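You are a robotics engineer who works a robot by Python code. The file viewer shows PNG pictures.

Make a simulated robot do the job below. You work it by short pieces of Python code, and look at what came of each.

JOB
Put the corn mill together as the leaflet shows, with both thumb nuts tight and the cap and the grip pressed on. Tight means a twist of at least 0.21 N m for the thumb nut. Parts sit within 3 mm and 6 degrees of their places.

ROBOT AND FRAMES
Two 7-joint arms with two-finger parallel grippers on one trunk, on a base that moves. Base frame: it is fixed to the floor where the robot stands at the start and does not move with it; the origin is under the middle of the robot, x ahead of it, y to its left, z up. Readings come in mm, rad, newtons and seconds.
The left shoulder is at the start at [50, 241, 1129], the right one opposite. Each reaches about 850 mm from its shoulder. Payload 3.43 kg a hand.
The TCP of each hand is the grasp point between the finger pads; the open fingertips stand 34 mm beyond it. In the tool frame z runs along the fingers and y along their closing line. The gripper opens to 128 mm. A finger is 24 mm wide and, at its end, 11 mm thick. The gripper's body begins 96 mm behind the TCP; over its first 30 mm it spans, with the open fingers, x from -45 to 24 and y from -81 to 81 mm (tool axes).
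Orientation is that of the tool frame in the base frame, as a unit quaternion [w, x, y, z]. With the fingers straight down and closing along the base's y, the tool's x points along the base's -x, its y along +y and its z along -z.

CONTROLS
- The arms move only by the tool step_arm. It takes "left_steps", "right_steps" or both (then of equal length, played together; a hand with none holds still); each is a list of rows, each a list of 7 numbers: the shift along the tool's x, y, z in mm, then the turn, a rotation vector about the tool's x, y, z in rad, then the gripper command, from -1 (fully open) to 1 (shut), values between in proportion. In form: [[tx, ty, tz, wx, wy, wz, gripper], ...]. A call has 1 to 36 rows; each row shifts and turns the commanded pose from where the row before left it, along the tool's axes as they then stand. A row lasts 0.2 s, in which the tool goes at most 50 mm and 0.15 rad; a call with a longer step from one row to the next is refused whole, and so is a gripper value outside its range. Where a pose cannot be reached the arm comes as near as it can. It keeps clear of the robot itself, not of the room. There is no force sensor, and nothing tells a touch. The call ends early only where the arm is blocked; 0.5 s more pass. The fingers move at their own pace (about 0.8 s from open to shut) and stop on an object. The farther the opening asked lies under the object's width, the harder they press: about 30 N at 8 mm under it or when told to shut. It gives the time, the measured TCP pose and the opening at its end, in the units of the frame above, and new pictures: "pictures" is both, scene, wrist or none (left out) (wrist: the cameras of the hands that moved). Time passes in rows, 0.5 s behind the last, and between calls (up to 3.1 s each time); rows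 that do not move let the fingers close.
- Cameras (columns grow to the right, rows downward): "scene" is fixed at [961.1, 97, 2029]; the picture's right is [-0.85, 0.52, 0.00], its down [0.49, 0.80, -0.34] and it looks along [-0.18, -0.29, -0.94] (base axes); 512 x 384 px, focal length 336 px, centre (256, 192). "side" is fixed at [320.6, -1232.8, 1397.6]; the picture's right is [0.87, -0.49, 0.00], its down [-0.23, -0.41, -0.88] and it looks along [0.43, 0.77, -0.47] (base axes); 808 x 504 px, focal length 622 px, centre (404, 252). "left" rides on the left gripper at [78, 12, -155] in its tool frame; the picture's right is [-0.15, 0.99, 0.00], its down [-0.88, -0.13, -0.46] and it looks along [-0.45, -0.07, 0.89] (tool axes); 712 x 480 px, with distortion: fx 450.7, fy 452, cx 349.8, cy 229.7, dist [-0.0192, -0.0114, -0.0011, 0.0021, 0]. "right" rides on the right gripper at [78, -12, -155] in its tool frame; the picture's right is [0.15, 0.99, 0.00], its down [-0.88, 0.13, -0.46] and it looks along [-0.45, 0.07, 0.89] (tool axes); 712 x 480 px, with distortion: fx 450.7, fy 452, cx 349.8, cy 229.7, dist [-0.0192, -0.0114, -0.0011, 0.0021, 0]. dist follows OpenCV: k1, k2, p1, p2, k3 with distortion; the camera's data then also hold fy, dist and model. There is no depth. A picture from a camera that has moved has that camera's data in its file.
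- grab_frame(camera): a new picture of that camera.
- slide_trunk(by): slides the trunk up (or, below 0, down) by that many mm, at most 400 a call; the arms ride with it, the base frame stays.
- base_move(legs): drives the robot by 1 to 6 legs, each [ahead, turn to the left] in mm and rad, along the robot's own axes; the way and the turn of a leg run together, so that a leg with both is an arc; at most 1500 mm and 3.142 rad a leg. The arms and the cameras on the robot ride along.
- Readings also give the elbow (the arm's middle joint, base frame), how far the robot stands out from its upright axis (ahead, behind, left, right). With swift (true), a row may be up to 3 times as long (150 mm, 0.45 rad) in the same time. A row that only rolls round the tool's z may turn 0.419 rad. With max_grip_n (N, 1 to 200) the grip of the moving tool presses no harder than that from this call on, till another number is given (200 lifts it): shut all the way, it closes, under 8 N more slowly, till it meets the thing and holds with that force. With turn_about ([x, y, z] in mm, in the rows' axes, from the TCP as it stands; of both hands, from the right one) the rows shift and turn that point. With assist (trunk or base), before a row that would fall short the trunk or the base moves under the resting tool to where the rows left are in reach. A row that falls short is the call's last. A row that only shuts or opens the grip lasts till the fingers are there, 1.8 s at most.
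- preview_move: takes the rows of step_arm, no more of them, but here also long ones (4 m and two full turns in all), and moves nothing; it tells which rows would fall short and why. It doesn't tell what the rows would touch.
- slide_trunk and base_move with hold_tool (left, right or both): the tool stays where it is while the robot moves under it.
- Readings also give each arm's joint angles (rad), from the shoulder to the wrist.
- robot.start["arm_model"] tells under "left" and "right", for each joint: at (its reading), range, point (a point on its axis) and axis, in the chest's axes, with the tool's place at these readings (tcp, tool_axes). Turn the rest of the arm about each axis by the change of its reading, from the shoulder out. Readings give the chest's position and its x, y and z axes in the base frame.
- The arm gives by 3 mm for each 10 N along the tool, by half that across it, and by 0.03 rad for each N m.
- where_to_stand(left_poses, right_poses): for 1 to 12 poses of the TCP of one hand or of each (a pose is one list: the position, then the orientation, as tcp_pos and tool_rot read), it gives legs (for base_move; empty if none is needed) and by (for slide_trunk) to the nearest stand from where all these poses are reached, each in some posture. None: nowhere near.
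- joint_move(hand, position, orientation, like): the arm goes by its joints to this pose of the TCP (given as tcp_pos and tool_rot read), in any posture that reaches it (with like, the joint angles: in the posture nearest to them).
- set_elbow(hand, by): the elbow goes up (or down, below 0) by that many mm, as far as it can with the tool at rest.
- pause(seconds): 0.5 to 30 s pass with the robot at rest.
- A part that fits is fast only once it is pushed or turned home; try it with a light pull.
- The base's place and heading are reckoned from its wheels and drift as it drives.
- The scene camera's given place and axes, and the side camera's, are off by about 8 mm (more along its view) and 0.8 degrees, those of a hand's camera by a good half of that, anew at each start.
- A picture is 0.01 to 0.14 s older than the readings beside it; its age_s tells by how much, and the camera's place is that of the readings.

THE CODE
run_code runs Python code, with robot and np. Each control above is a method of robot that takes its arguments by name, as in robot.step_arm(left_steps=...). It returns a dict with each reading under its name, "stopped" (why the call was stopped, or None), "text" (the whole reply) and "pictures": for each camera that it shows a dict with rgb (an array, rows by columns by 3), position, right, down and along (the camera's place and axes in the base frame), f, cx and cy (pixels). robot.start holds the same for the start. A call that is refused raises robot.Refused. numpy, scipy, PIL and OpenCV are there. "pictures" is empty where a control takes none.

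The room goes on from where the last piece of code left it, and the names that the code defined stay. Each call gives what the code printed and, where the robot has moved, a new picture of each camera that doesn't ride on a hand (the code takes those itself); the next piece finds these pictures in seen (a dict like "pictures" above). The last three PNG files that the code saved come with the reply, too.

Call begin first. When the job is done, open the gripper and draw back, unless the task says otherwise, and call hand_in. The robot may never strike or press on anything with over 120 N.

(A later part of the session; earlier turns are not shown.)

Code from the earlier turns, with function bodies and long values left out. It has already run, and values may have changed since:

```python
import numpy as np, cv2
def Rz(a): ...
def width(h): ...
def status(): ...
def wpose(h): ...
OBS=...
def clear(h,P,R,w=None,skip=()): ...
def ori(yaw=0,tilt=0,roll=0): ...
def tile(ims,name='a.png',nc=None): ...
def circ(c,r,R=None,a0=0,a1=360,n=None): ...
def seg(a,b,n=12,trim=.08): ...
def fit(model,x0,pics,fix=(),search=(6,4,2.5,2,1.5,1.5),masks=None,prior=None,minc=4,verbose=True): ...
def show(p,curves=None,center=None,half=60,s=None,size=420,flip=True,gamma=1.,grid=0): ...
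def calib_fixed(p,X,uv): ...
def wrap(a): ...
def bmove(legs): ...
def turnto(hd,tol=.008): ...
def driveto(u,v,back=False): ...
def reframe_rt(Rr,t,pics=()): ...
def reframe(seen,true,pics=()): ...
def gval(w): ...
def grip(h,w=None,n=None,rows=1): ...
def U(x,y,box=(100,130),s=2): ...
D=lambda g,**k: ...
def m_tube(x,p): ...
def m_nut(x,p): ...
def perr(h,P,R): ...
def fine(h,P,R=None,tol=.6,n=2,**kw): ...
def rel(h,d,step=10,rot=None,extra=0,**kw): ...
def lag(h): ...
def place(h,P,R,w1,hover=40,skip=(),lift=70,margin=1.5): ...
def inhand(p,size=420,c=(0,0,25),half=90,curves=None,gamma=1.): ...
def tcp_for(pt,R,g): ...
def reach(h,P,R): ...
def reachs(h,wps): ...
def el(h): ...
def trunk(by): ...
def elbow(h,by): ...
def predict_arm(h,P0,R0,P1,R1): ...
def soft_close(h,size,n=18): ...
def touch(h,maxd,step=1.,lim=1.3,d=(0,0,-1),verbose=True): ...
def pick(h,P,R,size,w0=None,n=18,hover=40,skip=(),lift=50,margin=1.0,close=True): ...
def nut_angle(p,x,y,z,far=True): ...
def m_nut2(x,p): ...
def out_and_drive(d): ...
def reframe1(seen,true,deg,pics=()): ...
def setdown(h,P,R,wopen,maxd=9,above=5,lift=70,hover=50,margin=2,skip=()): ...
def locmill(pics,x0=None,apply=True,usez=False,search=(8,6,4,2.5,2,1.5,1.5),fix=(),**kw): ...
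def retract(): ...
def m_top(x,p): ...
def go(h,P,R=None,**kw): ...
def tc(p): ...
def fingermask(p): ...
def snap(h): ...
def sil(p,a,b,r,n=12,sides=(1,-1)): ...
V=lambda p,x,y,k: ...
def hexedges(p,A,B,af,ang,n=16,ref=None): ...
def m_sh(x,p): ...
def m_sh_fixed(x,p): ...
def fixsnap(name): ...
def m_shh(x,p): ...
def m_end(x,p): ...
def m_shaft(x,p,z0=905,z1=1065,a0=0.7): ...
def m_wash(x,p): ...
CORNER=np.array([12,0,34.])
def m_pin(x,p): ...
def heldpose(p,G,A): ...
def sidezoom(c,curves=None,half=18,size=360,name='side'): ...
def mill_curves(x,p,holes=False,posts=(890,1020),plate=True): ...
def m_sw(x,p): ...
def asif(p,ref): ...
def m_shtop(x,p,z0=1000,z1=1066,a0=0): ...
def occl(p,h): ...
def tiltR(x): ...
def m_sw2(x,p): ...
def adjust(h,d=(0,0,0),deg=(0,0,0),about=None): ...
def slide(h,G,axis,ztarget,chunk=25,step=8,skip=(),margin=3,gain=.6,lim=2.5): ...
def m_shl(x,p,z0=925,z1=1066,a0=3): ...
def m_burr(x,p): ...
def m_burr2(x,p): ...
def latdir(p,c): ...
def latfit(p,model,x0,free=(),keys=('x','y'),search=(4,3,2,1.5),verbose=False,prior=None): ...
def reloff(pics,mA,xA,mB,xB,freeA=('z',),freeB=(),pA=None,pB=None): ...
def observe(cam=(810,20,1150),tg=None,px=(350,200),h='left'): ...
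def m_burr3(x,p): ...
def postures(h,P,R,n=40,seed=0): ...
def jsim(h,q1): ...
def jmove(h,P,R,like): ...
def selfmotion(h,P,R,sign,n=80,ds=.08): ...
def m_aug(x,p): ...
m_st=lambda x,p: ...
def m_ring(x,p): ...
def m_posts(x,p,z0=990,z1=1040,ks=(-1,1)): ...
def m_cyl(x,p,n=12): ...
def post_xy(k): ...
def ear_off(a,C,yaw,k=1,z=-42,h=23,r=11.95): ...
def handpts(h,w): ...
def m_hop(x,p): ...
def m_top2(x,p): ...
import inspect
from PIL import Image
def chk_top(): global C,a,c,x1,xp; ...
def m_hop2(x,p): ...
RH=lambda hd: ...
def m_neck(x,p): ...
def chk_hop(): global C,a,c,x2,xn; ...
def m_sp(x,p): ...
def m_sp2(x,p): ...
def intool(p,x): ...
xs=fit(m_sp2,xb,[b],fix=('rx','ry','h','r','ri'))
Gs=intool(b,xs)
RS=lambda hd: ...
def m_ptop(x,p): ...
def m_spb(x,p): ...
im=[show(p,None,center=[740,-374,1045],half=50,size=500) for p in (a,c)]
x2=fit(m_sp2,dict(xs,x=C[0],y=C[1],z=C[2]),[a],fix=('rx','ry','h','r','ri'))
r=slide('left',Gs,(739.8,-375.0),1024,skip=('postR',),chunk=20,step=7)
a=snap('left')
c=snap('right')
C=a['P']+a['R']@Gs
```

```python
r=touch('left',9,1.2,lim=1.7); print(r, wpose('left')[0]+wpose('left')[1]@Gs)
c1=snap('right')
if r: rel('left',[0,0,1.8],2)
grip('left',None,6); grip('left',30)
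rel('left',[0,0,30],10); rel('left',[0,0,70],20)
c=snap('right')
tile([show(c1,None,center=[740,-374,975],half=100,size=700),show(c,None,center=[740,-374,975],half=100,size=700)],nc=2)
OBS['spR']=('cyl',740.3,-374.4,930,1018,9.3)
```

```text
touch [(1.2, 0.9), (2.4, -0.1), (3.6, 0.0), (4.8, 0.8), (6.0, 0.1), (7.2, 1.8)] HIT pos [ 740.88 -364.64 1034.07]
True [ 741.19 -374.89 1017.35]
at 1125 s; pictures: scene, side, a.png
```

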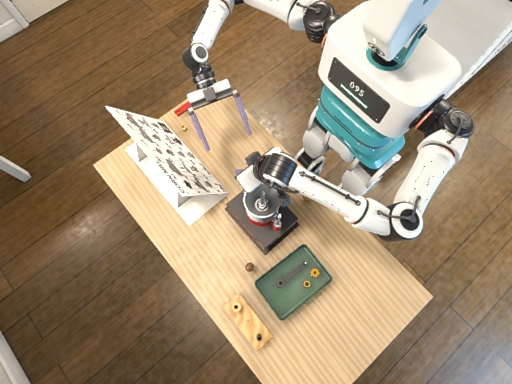

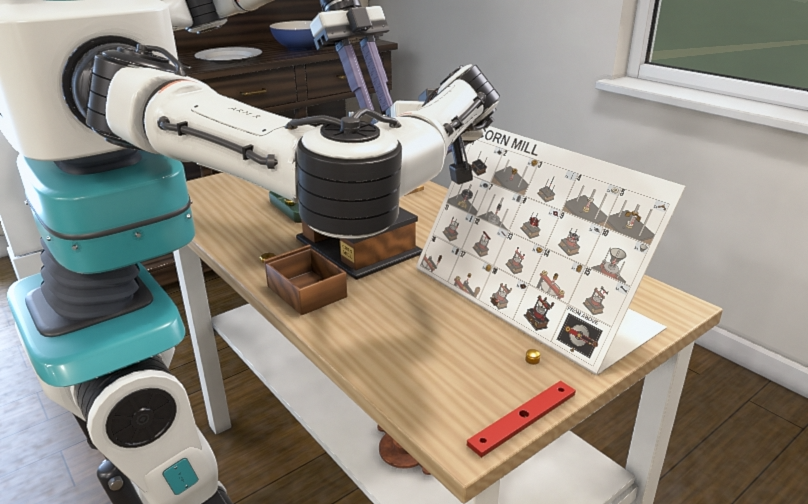

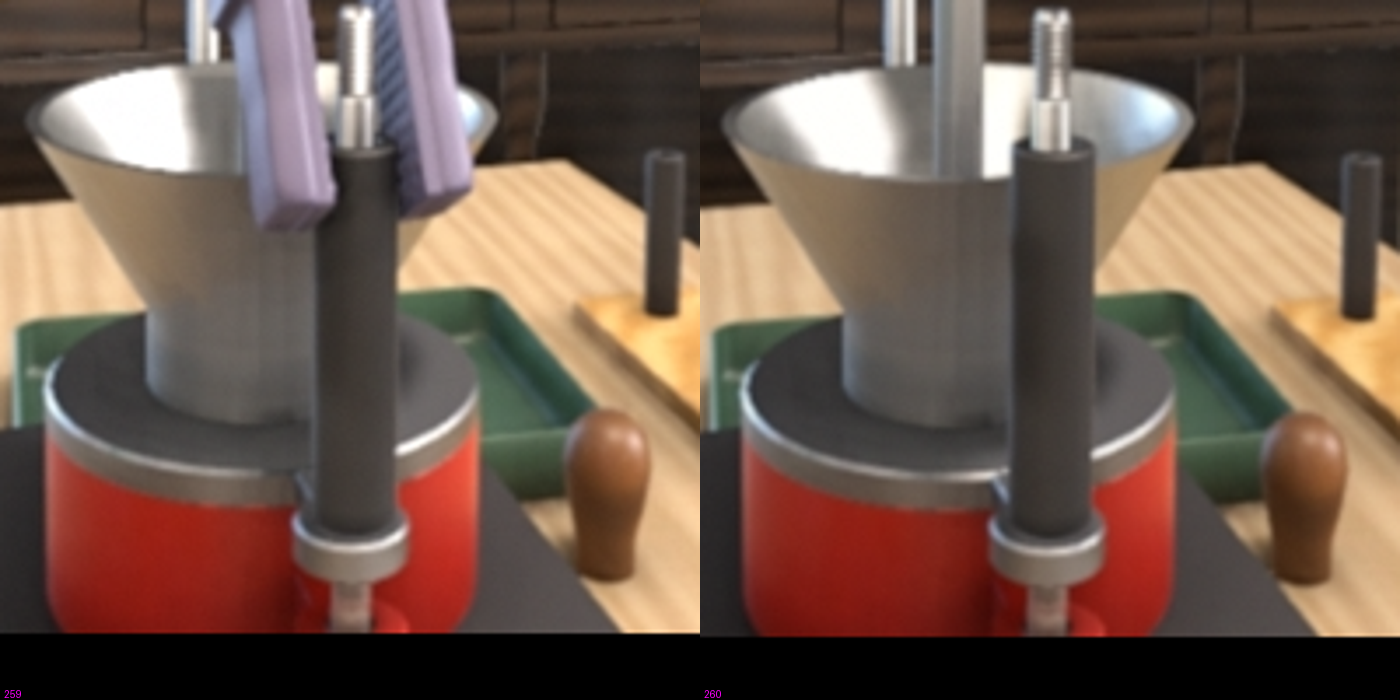

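```python
P0,R0=wpose('left')
go('left',P0+[0,0,35],R0); grip('left',38)
go('left',[790,-260,1170],RS(-70))
go('left',[880,-80,1080],ori(-25,30))
Rs=ori(0,30); Ps=tcp_for([1010.3-3,6.5,871.5],Rs,CORNER)
OBS.pop('sp2')
go('left',Ps+[-12,0,35],Rs,margin=5); fine('left',Ps+[-12,0,35],Rs,n=1)
a0=snap('left')
xa=fit(m_sp2,dict(xs,x=1010.3,y=6.5,z=891),[a0],fix=('rx','ry','h','r','ri'))
Ps=tcp_for([1010.3-3,xa['y'],871.5],Rs,CORNER)
go('left',Ps,Rs,margin=5,step=10); fine('left',Ps,Rs,n=1,margin=5)
a=snap('left')
xb=fit(m_sp2,xa,[a],fix=('rx','ry','h','r','ri')); print(intool(a,xb)); status()
tile([show(a0,m_sp2(xa,a0),center=[1010,6,860],half=100,size=700),show(a,m_sp2(xb,a),center=[1010,6,860],half=100,size=700)])
```

```text
x=1011.77(±0.59) y=6.91 z=890.94(±0.61) r=8.88 ri=5.13 rx=0.00 ry=0.00 h=80.15 | inl 72/72 rms 0.20
x=1010.85(±0.47) y=6.47 z=891.30(±0.41) r=8.88 ri=5.13 rx=0.00 ry=0.00 h=80.15 | inl 72/72 rms 0.22
[-1.25 -0.1  18.63]
left [1115.6, 179.0, 907.3] [0.258, 0.011, 0.966, -0.002] w 37.7 q [1.368, 0.346, -1.47, 0.445, 1.396, -0.892, 0.122] el [702.8, 198.0, 1160.2]
right [804.0, -339.8, 1087.6] [0.374, -0.462, 0.738, 0.318] w 127.4 q [1.281, 1.361, -1.272, 1.918, 2.34, -0.908, -0.878] el [475.2, -667.9, 1202.5]
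base [350.5, -124.2, -0.017] chest [353.0, -122.7, 1218.6] trunk [-390.0, 11.0] out [785.0, 280.0, 383.0, 604.0] t 1135.7
at 1136 s; pictures: scene, side, a.png
```

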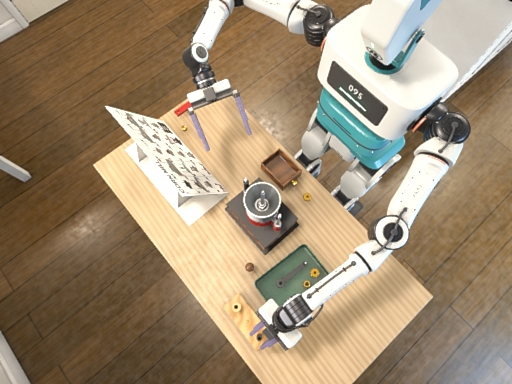

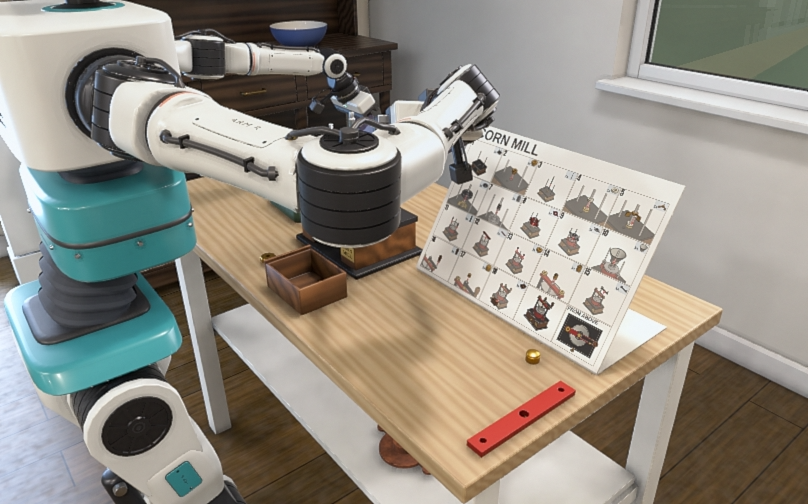

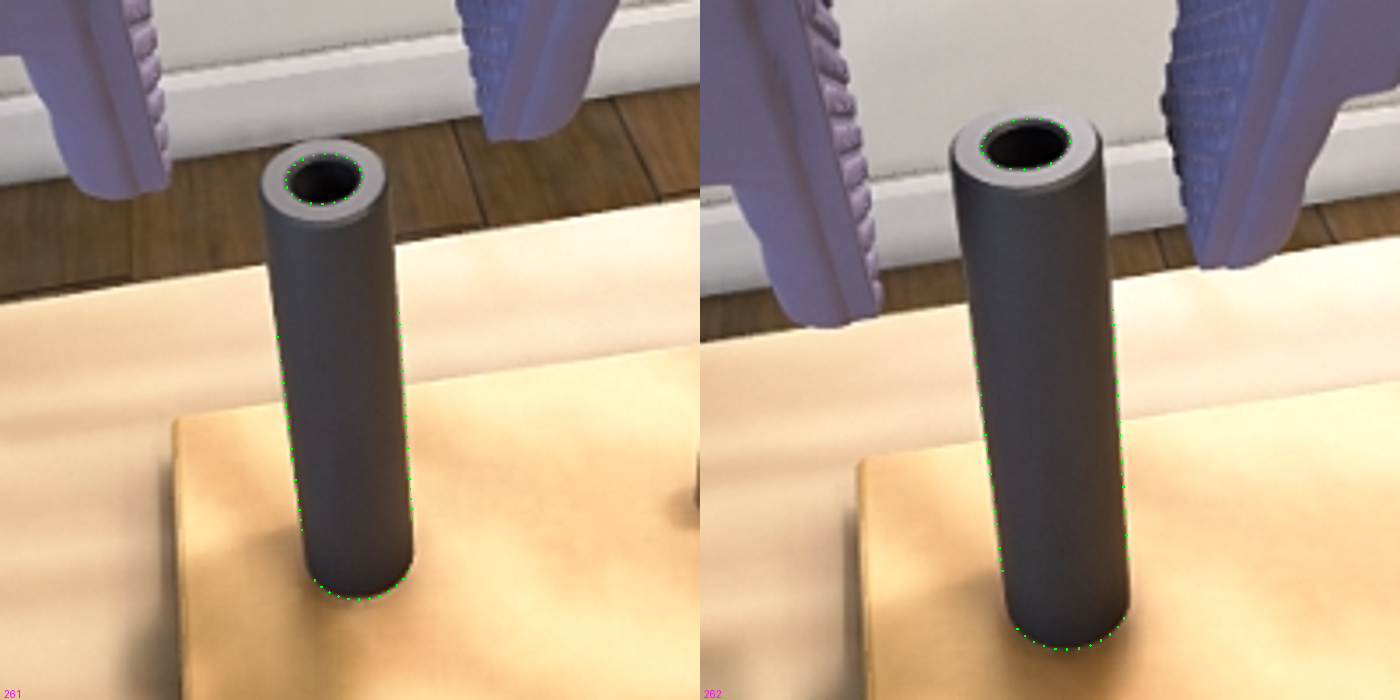

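```python
soft_close('left',18,20); print(width('left'))
b=snap('left'); xs=fit(m_sp2,xb,[b],fix=('rx','ry','h','r','ri')); print(intool(b,xs))
Gs=intool(b,xs); Rg=b['R']
r=touch('left',60,6,lim=2.6,d=(0,0,1))
a=snap('left'); C=a['P']+a['R']@Gs
x2=fit(m_sp2,dict(xs,x=C[0],y=C[1],z=C[2]),[a],fix=('rx','ry','h','r','ri')); print(intool(a,x2))
tile([show(a,m_sp2(x2,a),center=C-[0,0,50],half=130,size=700)])
```

```text
17.5
x=1010.66(±0.45) y=6.43 z=891.42 r=8.88 ri=5.13 rx=0.00 ry=0.00 h=80.15 | inl 72/72 rms 0.19
[-0.9  -0.   18.62]
touch [(6.0, 1.4), (12.0, 0.5), (18.0, 0.5), (24.0, -0.3), (30.0, 0.1), (36.0, 0.8), (42.0, -0.4), (48.0, 0.5), (54.0, -0.1), (60.0, 0.2)] free pos [1000.22    6.68  967.06]
x=1010.25(±0.47) y=6.66 z=951.40(±0.41) r=8.88 ri=5.13 rx=0.00 ry=0.00 h=80.15 | inl 65/72 rms 0.38
[-0.87 -0.05 18.55]
at 1147 s; pictures: scene, side, a.png
```

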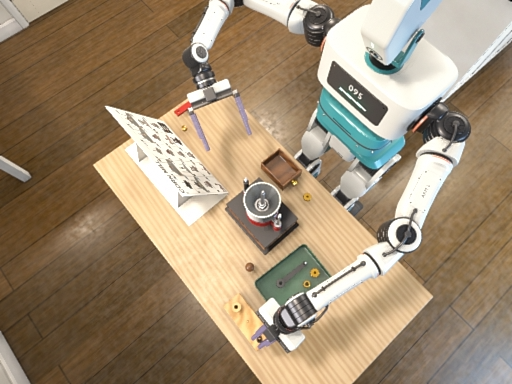

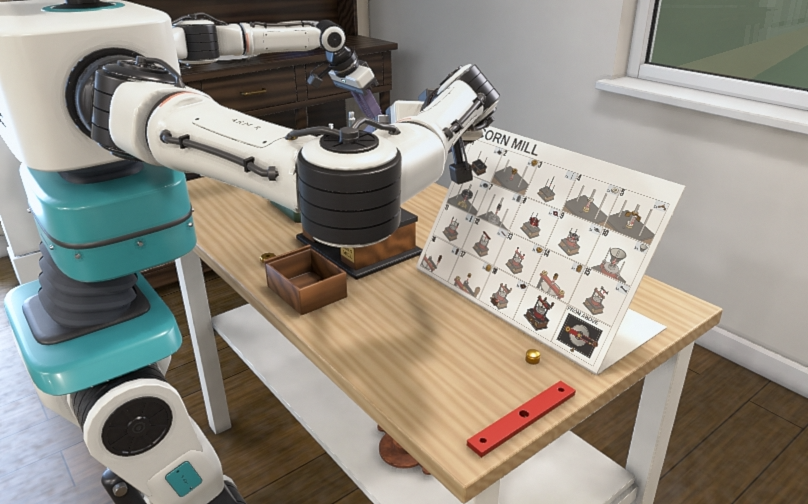

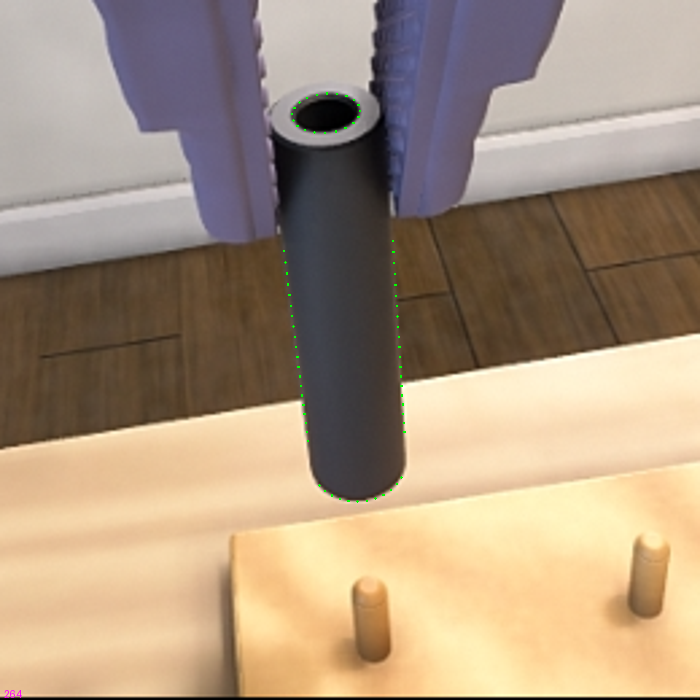

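```python
OBS['peg2']=('cyl',1010,6.5,801,850,4)
for hd in (-90,-80):
    R=RS(hd); P=tcp_for([738.3,-218.5,1016.5],R,Gs)
    print(hd,[[(x[0],x[1],x[2]) for x in clear('left',P,R,w,skip=('postL',))[:2]] for w in (18,30)])
P0,R0=wpose('left')
go('left',P0+[-60,-10,60],R0)
go('left',tcp_for([830,-110,1140],RS(-45),Gs),RS(-45))
Rs=RS(-90)
go('left',tcp_for([738.3,-200,1150],Rs,Gs),Rs)
go('left',tcp_for([738.3,-218.8,1141],Rs,Gs),Rs,step=15); fine('left',tcp_for([738.3,-218.8,1141],Rs,Gs),Rs,n=1)
a=snap('left'); c=snap('right'); status()
C=a['P']+a['R']@Gs
x2=fit(m_sp2,dict(xs,x=C[0],y=C[1],z=C[2]),[a],fix=('rx','ry','h','r','ri')); print(intool(a,x2))
xp=fit(m_ptop,dict(x=738.3,y=-219,z=1044.5,t=17.3),[a,c])
xq=fit(m_spb,dict(x=x2['x'],y=x2['y'],z=x2['z']-80.15),[a,c])
tile([show(p,m_ptop(xp,p)+m_spb(xq,p),center=[738,-218,1045],half=h_,size=700) for p,h_ in((a,50),(c,40))])
```

```text
-90 [[(3.9, 'finger', 'hop2'), (39.9, 'finger', 'hop1')], [(4.7, 'finger', 'hop2'), (40.4, 'finger', 'hop1')]]
-80 [[(3.0, 'finger', 'hop2'), (39.0, 'finger', 'hop1')], [(3.0, 'finger', 'hop2'), (39.1, 'finger', 'hop1')]]
left [850.0, -29.3, 1156.3] [0.18, 0.693, 0.673, -0.188] w 17.7 q [1.688, 0.686, -1.286, 1.527, 1.988, -1.522, -0.656] el [661.0, 293.6, 1251.6]
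right [804.0, -339.8, 1087.6] [0.374, -0.462, 0.738, 0.318] w 127.4 q [1.292, 1.363, -1.283, 1.918, 2.342, -0.908, -0.878] el [472.8, -665.7, 1200.9]
base [350.5, -124.3, -0.017] chest [353.0, -123.9, 1217.9] trunk [-390.0, 11.0] out [560.0, 280.0, 492.0, 604.0] t 1155.3
x=738.31 y=-219.40(±0.53) z=1140.55(±0.46) r=8.88 ri=5.13 rx=0.00 ry=0.00 h=80.15 | inl 67/72 rms 0.35
[-1.16 -0.25 19.05]
x=738.30 y=-219.58 z=1045.24 t=18.39(±0.50) | inl 114/120 rms 0.46
x=738.35 y=-218.94 z=1061.16 | inl 94/108 rms 0.37
at 1155 s; pictures: scene, side, a.png
```

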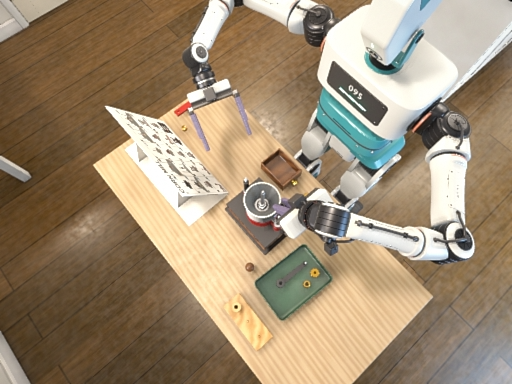

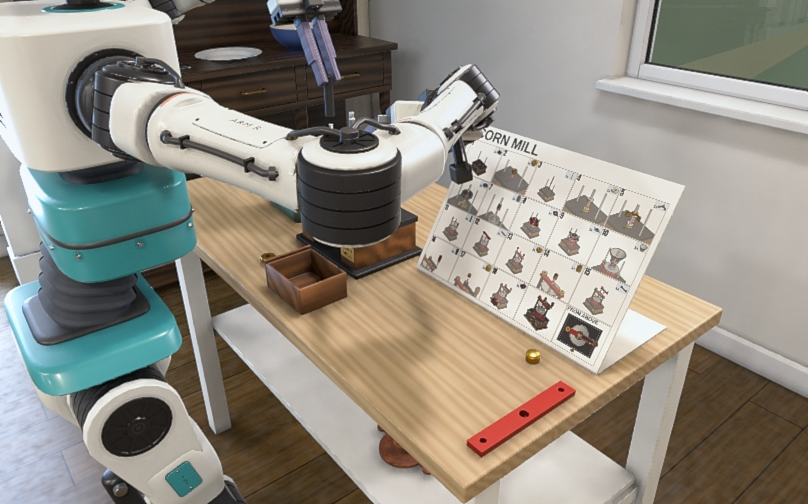

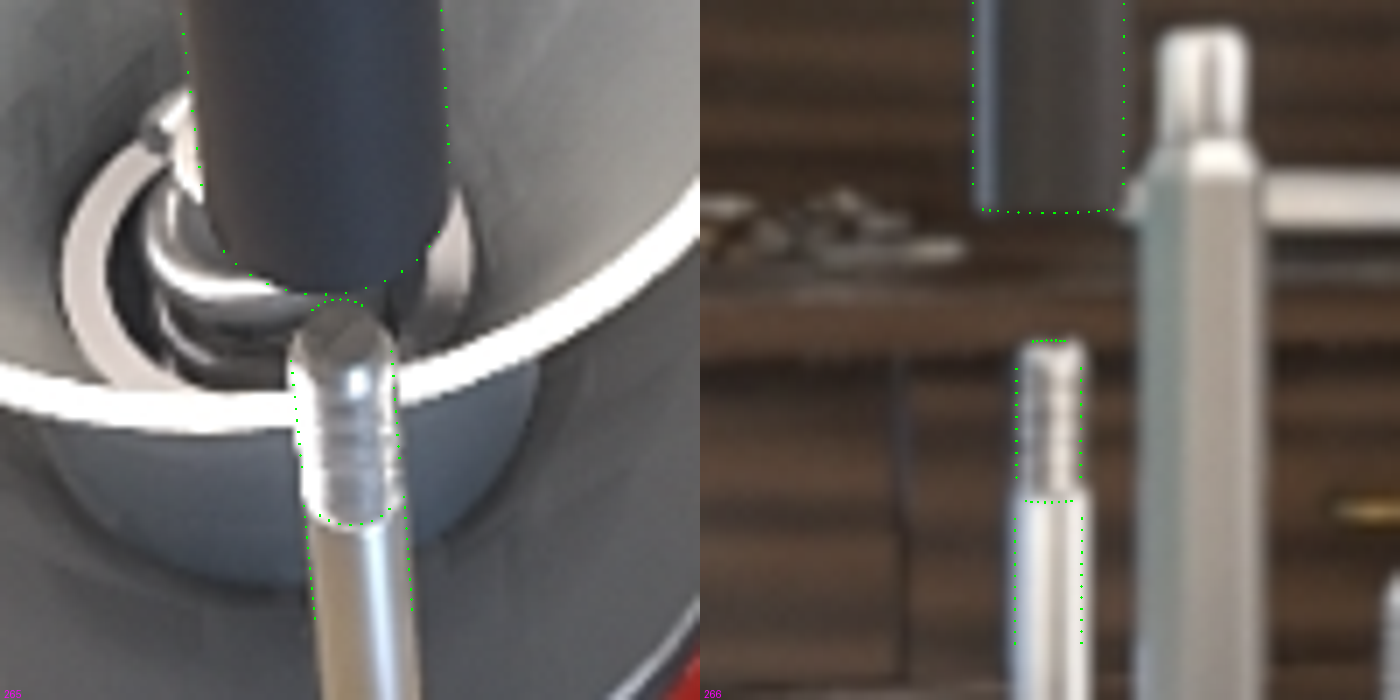

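```python
rel('left',[0,-0.5,-12],5)
r=touch('left',16,1.5,lim=2.2); print(r, wpose('left')[0]+wpose('left')[1]@Gs)
a=snap('left'); c=snap('right'); C=a['P']+a['R']@Gs
x2=fit(m_sp2,dict(xs,x=C[0],y=C[1],z=C[2]),[a],fix=('rx','ry','h','r','ri')); print(intool(a,x2))
im=[show(p,None,center=[738,-218,1045],half=80,size=500) for p in (a,c)]
if not r and np.linalg.norm(intool(a,x2)-Gs)<1.5:
    r=slide('left',Gs,(738.3,-219.3),1024,skip=('postL',),chunk=20,step=7); print(r)
    a=snap('left'); c=snap('right'); C=a['P']+a['R']@Gs
    im+=[show(a,None,center=C-[0,0,35],half=140,size=500),show(c,None,center=C,half=80,size=500)]
tile(im,nc=4)
```

```text
touch [(1.5, 0.3), (3.0, -1.3), (4.5, -0.3), (6.0, -0.3), (7.5, -0.6), (9.0, -0.1), (10.5, -0.1), (12.0, -0.0), (13.5, -0.0), (15.0, -0.3), (16.0, 0.6)] free pos [ 739.33 -208.55 1129.28]
False [ 739.19 -218.67 1113.63]
x=738.60 y=-219.23(±0.50) z=1113.25(±0.45) r=8.88 ri=5.13 rx=0.00 ry=0.00 h=80.15 | inl 69/72 rms 0.35
[-1.14 -0.22 19.05]
clear (10.3, 'finger', 'hop2', np.float64(1.0))
[[-0.8, -0.1, -0.7], [-0.2, -0.3, 0.4], [1.2, 1.0, -0.4], [-0.4, 0.7, -1.9], [-0.4, 0.8, -1.4]]
[ 737.88 -218.51 1022.57]
at 1167 s; pictures: scene, side, a.png
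```

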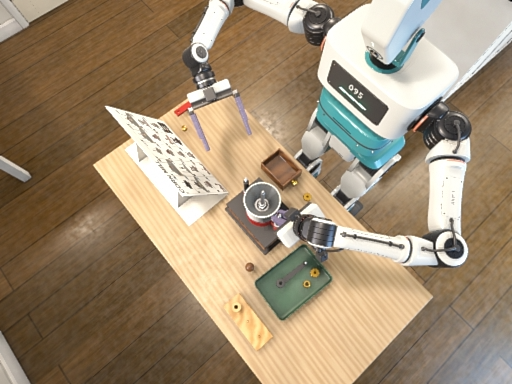

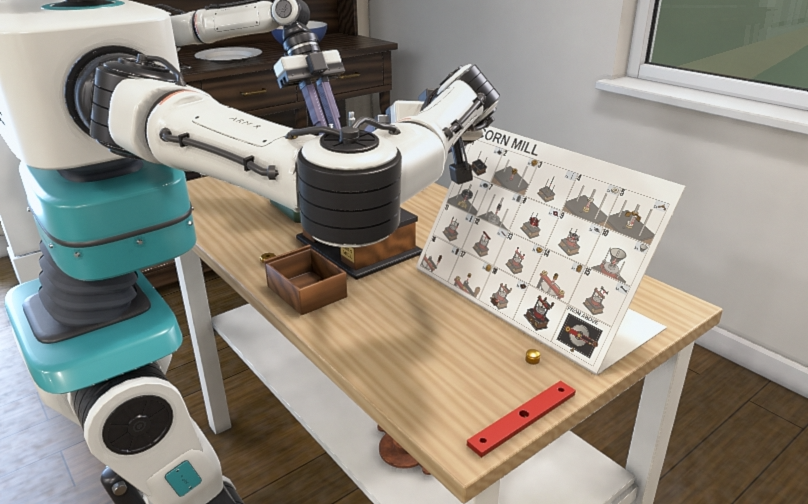

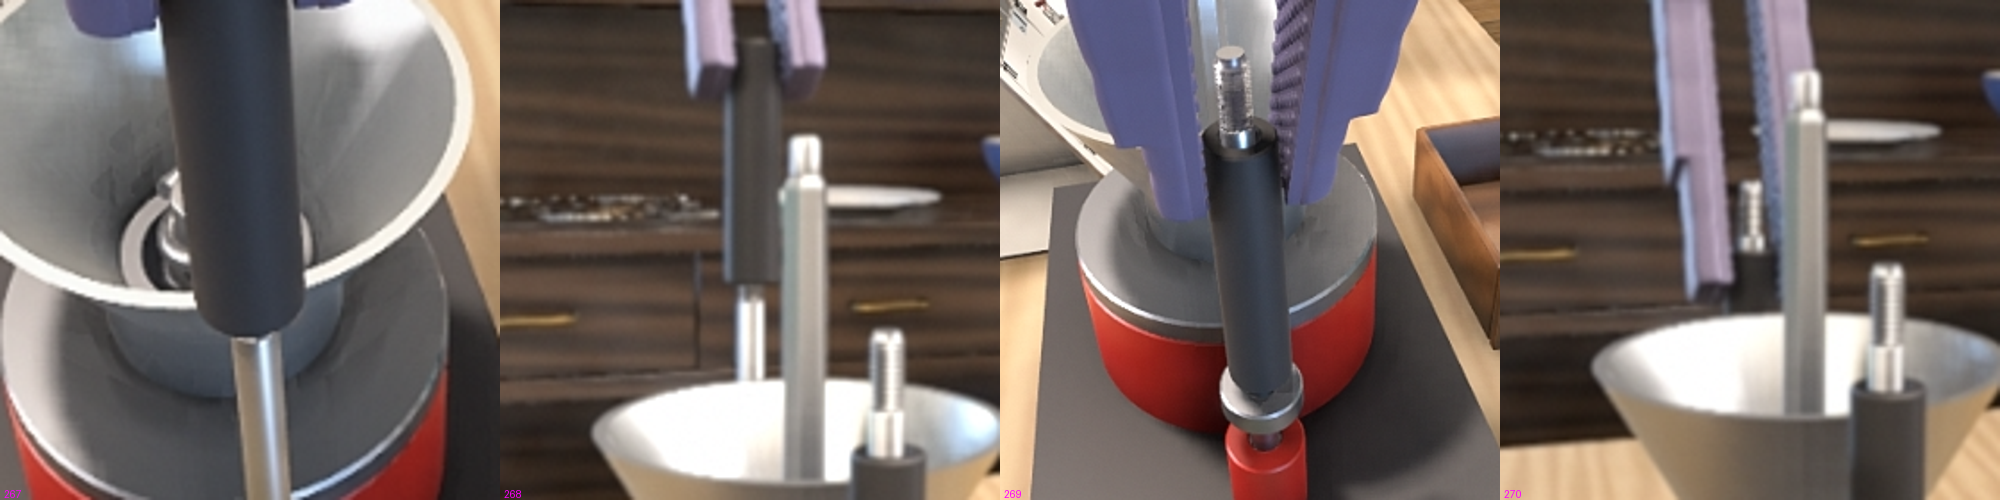

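```python
r=touch('left',6,1.2,lim=1.7); print(r, wpose('left')[0]+wpose('left')[1]@Gs)
if r: rel('left',[0,0,1.8],2)
grip('left',None,6); grip('left',30)
rel('left',[0,10,17],10); rel('left',[0,45,50],20)
a=snap('left'); c=snap('right')
tile([show(a,None,center=[738,-218,985],half=150,size=700),show(c,None,center=[740,-296,1000],half=100,size=700)],nc=2)
OBS['spL']=('cyl',738.3,-218.5,930,1018,9.3)
```

```text
touch [(1.2, 1.0), (2.4, 0.1), (3.6, 0.1), (4.8, 0.9), (6.0, 0.6)] free pos [ 738.44 -208.63 1032.84]
False [ 738.32 -218.77 1017.2 ]
at 1173 s; pictures: scene, side, a.png
```

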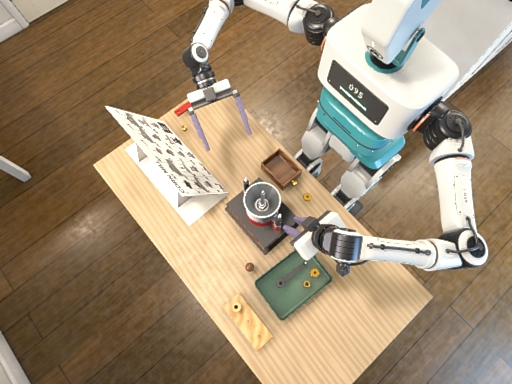

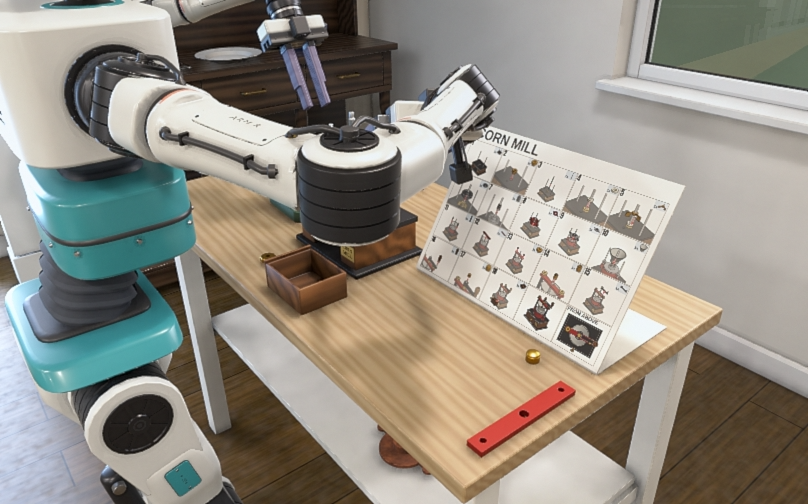

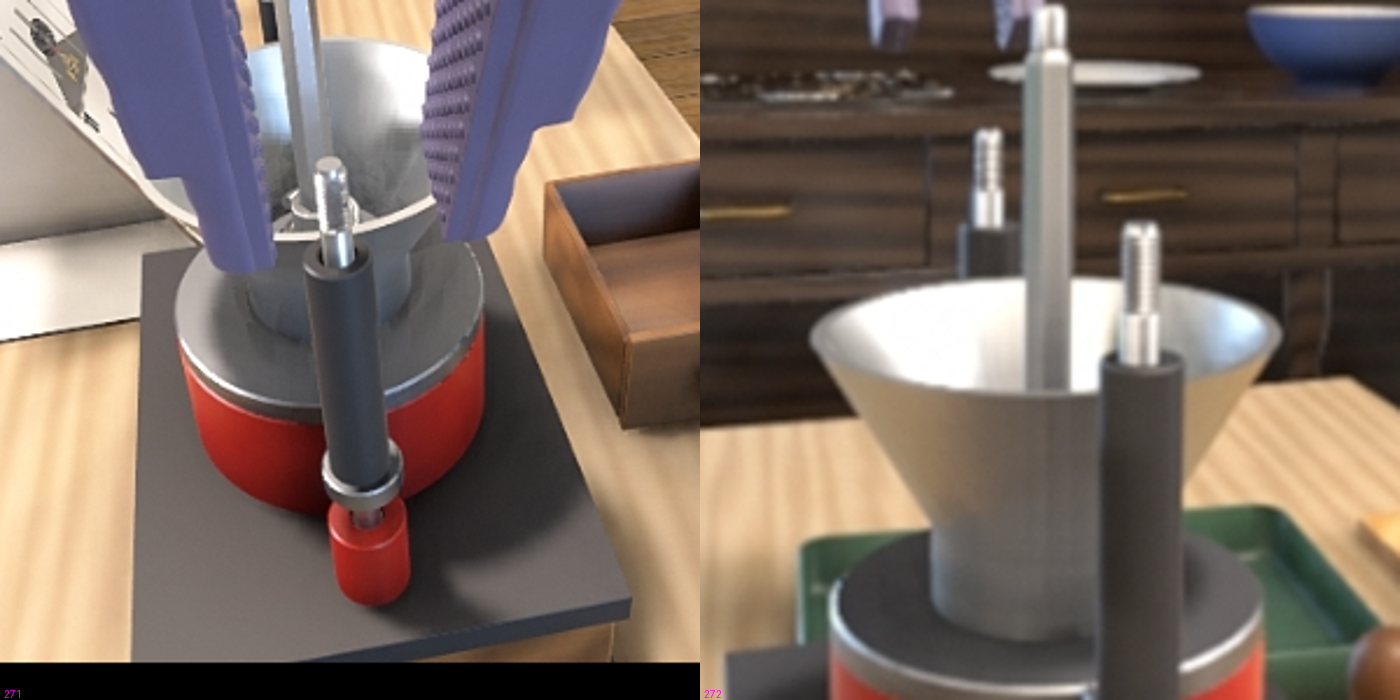

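```python
P0,R0=wpose('left'); go('left',P0+[0,70,10],R0); grip('left',128)
go('right',[640,-650,1060],ori(45,30))
go('right',[610,-790,980],ori(10,10))
BP=[snap('right')]
grip('right',60)
go('right',[600,-862,930],ori(0,0)); BP.append(snap('right')); status()
Image.fromarray(BP[0]['rgb']).save('a.png'); Image.fromarray(BP[1]['rgb']).save('b.png')
```

```text
left [850.7, 94.1, 1110.1] [0.18, 0.693, 0.673, -0.185] w 127.7 q [1.567, 0.962, -1.271, 1.541, 1.993, -1.566, -0.939] el [602.8, 360.3, 1226.3]
right [696.0, -680.0, 930.1] [0.001, 0.012, 1.0, 0.0] w 60.1 q [1.063, 1.609, -1.258, 1.682, 1.569, -1.374, 0.079] el [400.6, -677.3, 1222.3]
base [350.5, -124.2, -0.017] chest [353.0, -122.4, 1222.6] trunk [-394.0, 7.0] out [575.0, 280.0, 552.0, 614.0] t 1187.3
at 1187 s; pictures: scene, side, a.png, b.png
```

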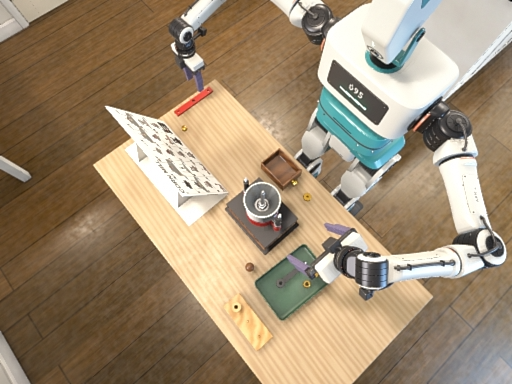

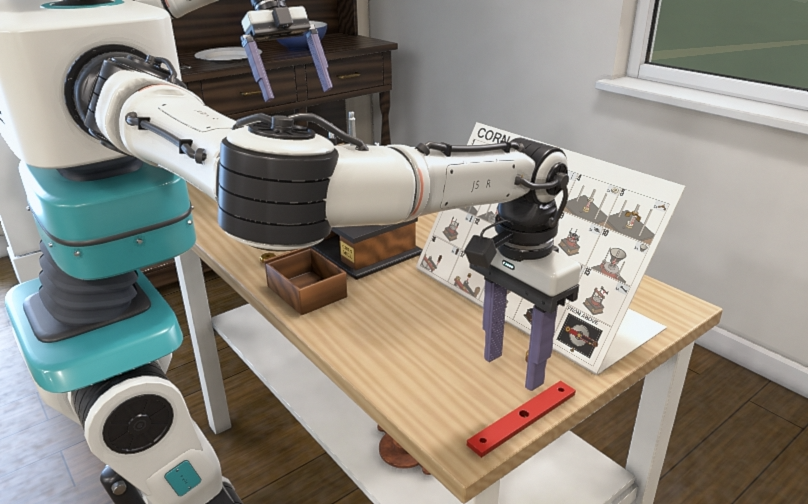

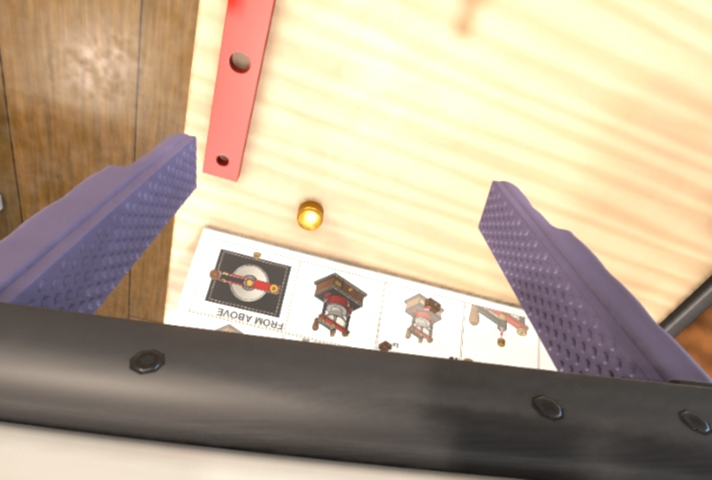

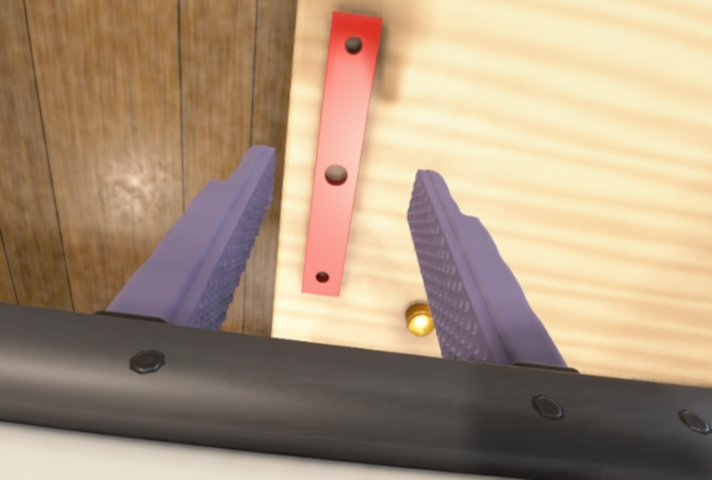

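```python
def m_bar(x,p):
    Q=tiltR(x); R=Q@Rz(np.radians(x['a'])); c=np.array([x['x'],x['y'],x['z']])
    cs=[circ(c,x['rc'],Q,n=24)]+[circ(c+R@[k*78,0,0],x['re'],Q,n=16) for k in(-1,1)]
    for k in(-1,1):
        cs+=[seg(c+R@[-88,k*x['w'],0],c+R@[-30,k*x['w'],0],12),seg(c+R@[30,k*x['w'],0],c+R@[88,k*x['w'],0],12)]
    return cs
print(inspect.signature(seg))
xb=fit(m_bar,dict(x=629.5,y=-862.5,z=809.5,a=0,rx=0,ry=0,rc=7,re=4.7,w=14),BP,fix=('rx','ry'))
xb1=fit(m_bar,xb,BP[1:],fix=('rx','ry'))
tile([show(BP[1],m_bar(xb1,BP[1]),center=[xb['x'],xb['y'],809],half=170,size=900)])
```

```text
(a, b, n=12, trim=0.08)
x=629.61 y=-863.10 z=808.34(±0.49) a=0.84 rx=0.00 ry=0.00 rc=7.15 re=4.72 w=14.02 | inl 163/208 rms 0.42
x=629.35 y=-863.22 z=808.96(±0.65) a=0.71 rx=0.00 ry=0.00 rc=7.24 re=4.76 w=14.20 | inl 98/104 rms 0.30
at 1187 s; pictures: a.png
```

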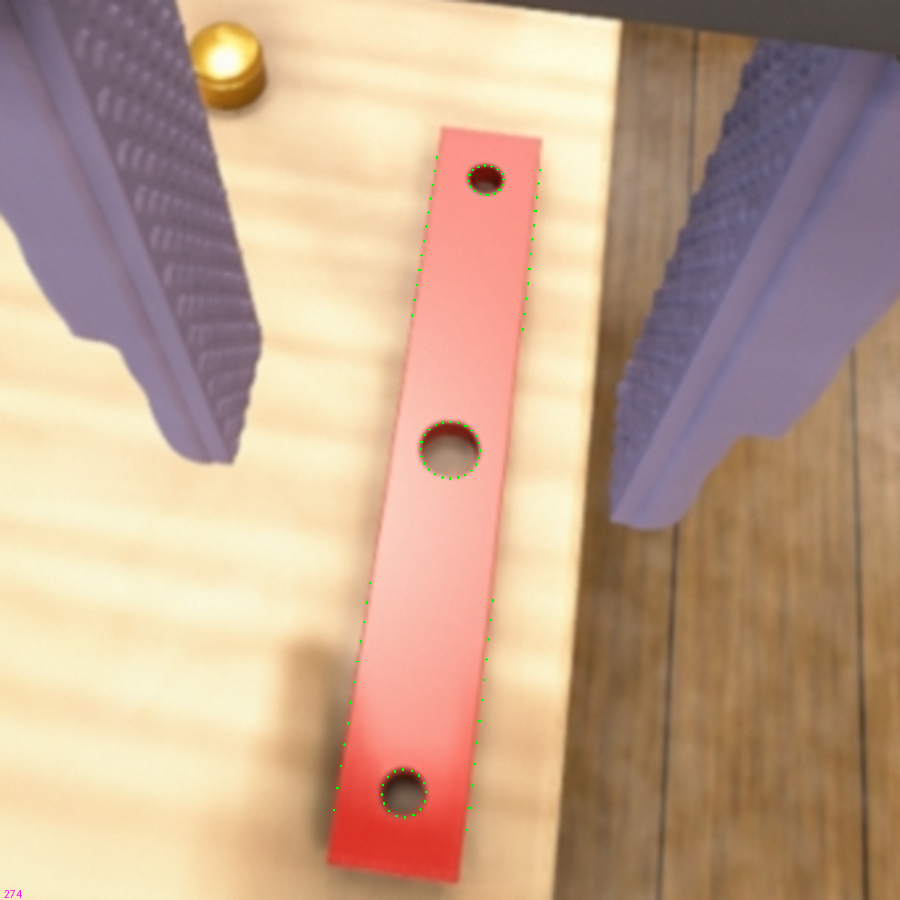

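```python
Rb=ori(0.75,0); Pb=np.array([629.4-8,-863.3,801.3+34])
grip('right',44)
go('right',Pb+[0,0,30],Rb,margin=5); 
go('right',Pb+[0,0,5],Rb,margin=2,step=10); fine('right',Pb+[0,0,5],Rb,n=1,margin=2)
a=snap('right'); x1=fit(m_bar,xb1,[a],fix=('rx','ry','rc','re','w')); print(intool(a,x1), a['R'])
r=touch('right',7,1.0,lim=1.4)
a=snap('right'); x1=fit(m_bar,xb1,[a],fix=('rx','ry','rc','re','w')); print(intool(a,x1))
tile([show(a,m_bar(x1,a),center=[xb['x'],xb['y'],809],half=230,size=900)])
```

```text
x=629.49 y=-862.29 z=808.53(±0.62) a=0.69 rx=0.00 ry=0.00 rc=7.24 re=4.76 w=14.20 | inl 67/104 rms 0.43
[-7.03  1.41 32.82] [[-1.   -0.02  0.  ]
 [-0.02  1.    0.  ]
 [-0.    0.   -1.  ]]
touch [(1.0, -0.3), (2.0, -0.3), (3.0, -0.3), (4.0, -0.9), (5.0, -0.0), (6.0, 0.0), (7.0, -0.2)] free pos [ 621.78 -863.8   834.1 ]
x=629.61 y=-861.83 z=808.30(±0.60) a=0.70 rx=0.00 ry=0.00 rc=7.24 re=4.76 w=14.20 | inl 66/104 rms 0.46
[-7.69  1.76 25.92]
at 1196 s; pictures: scene, side, a.png
```

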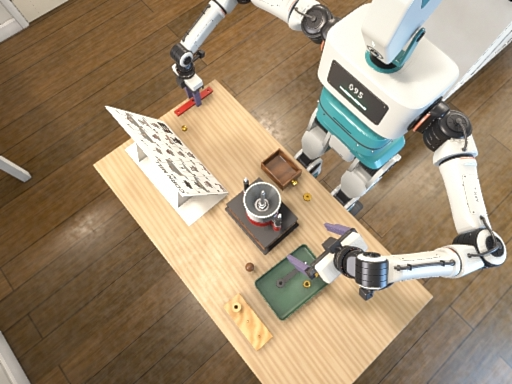

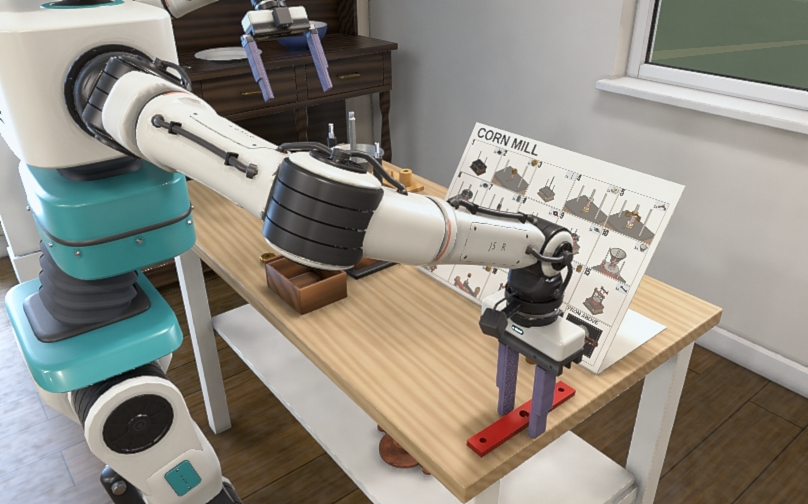

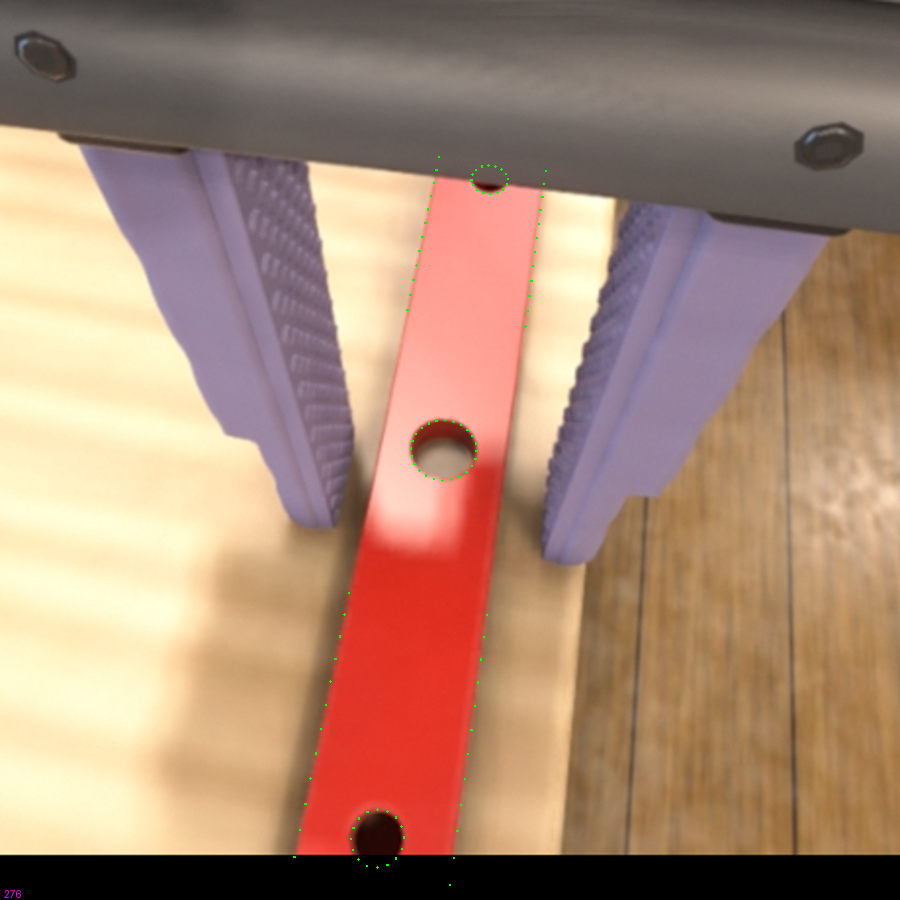

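```python
rel('right',[-4,1.6,0.9],5)
soft_close('right',28,30); print(width('right'))
b=snap('right'); xs=fit(m_bar,x1,[b],fix=('rx','ry','rc','re','w')); print(intool(b,xs))
Gb=intool(b,xs); Rgb=b['R']; bbar=b; xbar=dict(xs)
rel('right',[0,0,25],8)
a=snap('right'); C=a['P']+a['R']@Gb
x2=fit(m_bar,dict(xs,x=C[0],y=C[1],z=C[2]),[a],fix=('rx','ry','rc','re','w')); print(intool(a,x2),width('right'))
tile([show(b,m_bar(xs,b),center=[xs['x'],xs['y'],xs['z']],half=210,size=800),show(a,m_bar(x2,a),center=C,half=210,size=800)])
```

```text
28.1
x=629.56 y=-861.72 z=807.70(±0.46) a=0.81 rx=0.00 ry=0.00 rc=7.24 re=4.76 w=14.20 | inl 68/104 rms 0.42
[-11.31   0.17  26.68]
x=629.83 y=-862.69 z=832.31(±0.44) a=0.97 rx=0.00 ry=0.00 rc=7.24 re=4.76 w=14.20 | inl 70/104 rms 0.47
[-11.32   0.15  26.66] 28.0
at 1201 s; pictures: scene, side, a.png
```

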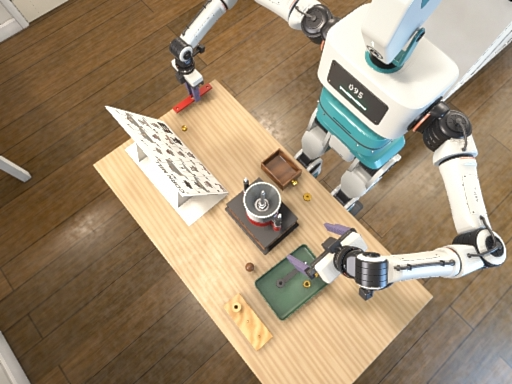

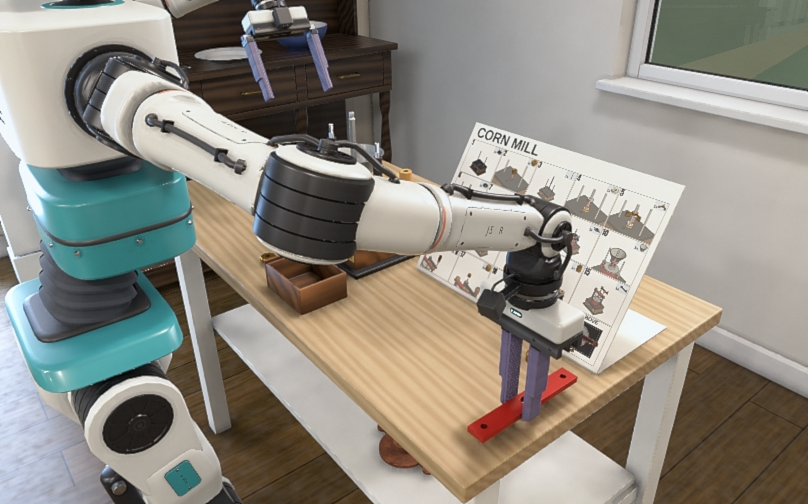

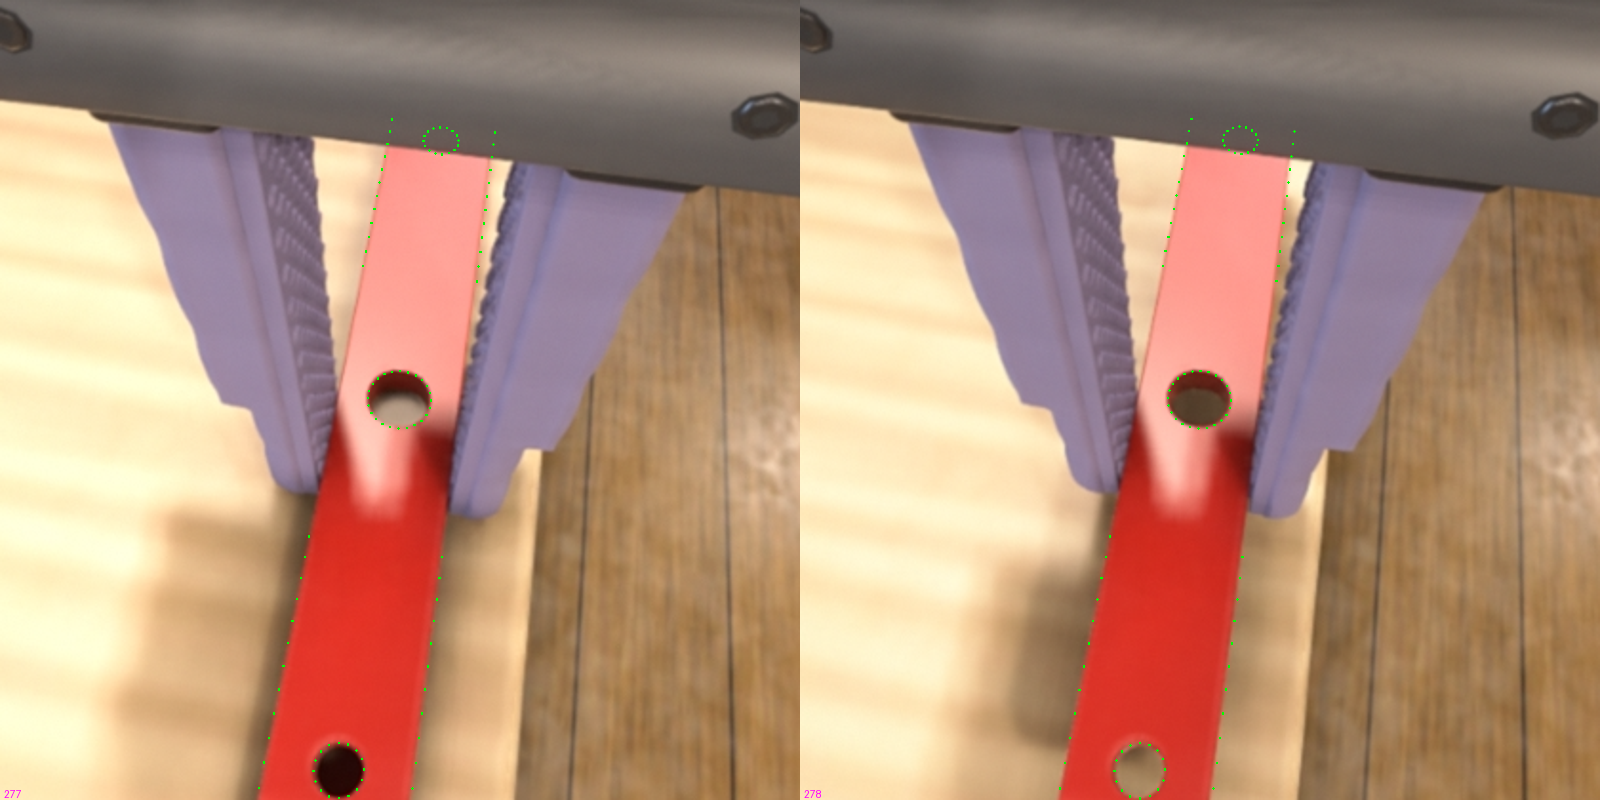

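```python
RB=lambda hd: Rz(np.radians(hd-xbar['a']))@Rgb
go('right',tcp_for([620,-850,980],RB(0.8),Gb),RB(0.8))
go('right',tcp_for([650,-700,1080],RB(45),Gb),RB(45))
try: c=observe(cam=(670,60,1100),tg=np.array([739,-250,1050.]),px=(350,170),h='left')
except RuntimeError as e: print(e)
Rb=RB(90.73)
go('right',tcp_for([720,-500,1125],Rb,Gb),Rb)
status()
go('right',tcp_for([739.3,-296.5,1120],Rb,Gb),Rb)
go('right',tcp_for([739.3,-296.5,1104],Rb,Gb),Rb,step=10); fine('right',tcp_for([739.3,-296.5,1104],Rb,Gb),Rb,n=1)
a=snap('right'); c=snap('left'); status()
C=a['P']+a['R']@Gb
x2=fit(m_bar,dict(xs,x=C[0],y=C[1],z=C[2],a=90.73),[a],fix=('rx','ry','rc','re','w')); print(intool(a,x2))
tile([show(a,m_bar(x2,a),center=C,half=210,size=800),show(c,m_bar(x2,c),center=C-[0,0,30],half=120,size=800)])
```

```text
left [820.5, 77.3, 1097.3] [0.37, 0.494, 0.703, -0.353] w 127.7 q [1.18, 1.307, -1.152, 1.82, 2.402, -1.0, -0.976] el [507.7, 408.7, 1194.4]
right [823.4, -331.7, 1150.7] [0.0, -0.704, 0.71, 0.001] w 28.0 q [1.871, 0.682, -1.473, 1.583, 1.817, -1.85, -0.635] el [635.2, -550.6, 1296.6]
base [350.5, -124.2, -0.017] chest [352.9, -122.1, 1222.7] trunk [-394.0, 7.0] out [543.0, 280.0, 599.0, 486.0] t 1209.8
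left [820.4, 78.1, 1097.2] [0.37, 0.493, 0.704, -0.352] w 127.7 q [1.182, 1.307, -1.152, 1.82, 2.402, -1.002, -0.972] el [509.8, 411.6, 1193.4]
right [849.1, -128.8, 1130.3] [0.001, -0.704, 0.71, 0.001] w 28.0 q [1.85, 0.099, -1.515, 1.187, 1.801, -1.749, -0.468] el [694.4, -381.5, 1307.0]
base [350.5, -124.2, -0.017] chest [354.0, -122.9, 1221.3] trunk [-394.0, 7.0] out [561.0, 280.0, 600.0, 314.0] t 1214.3
x=740.24 y=-295.95 z=1102.64(±0.50) a=90.70 rx=0.00 ry=0.00 rc=7.24 re=4.76 w=14.20 | inl 70/104 rms 0.45
[-11.74   0.1   27.46]
at 1214 s; pictures: scene, side, a.png
```

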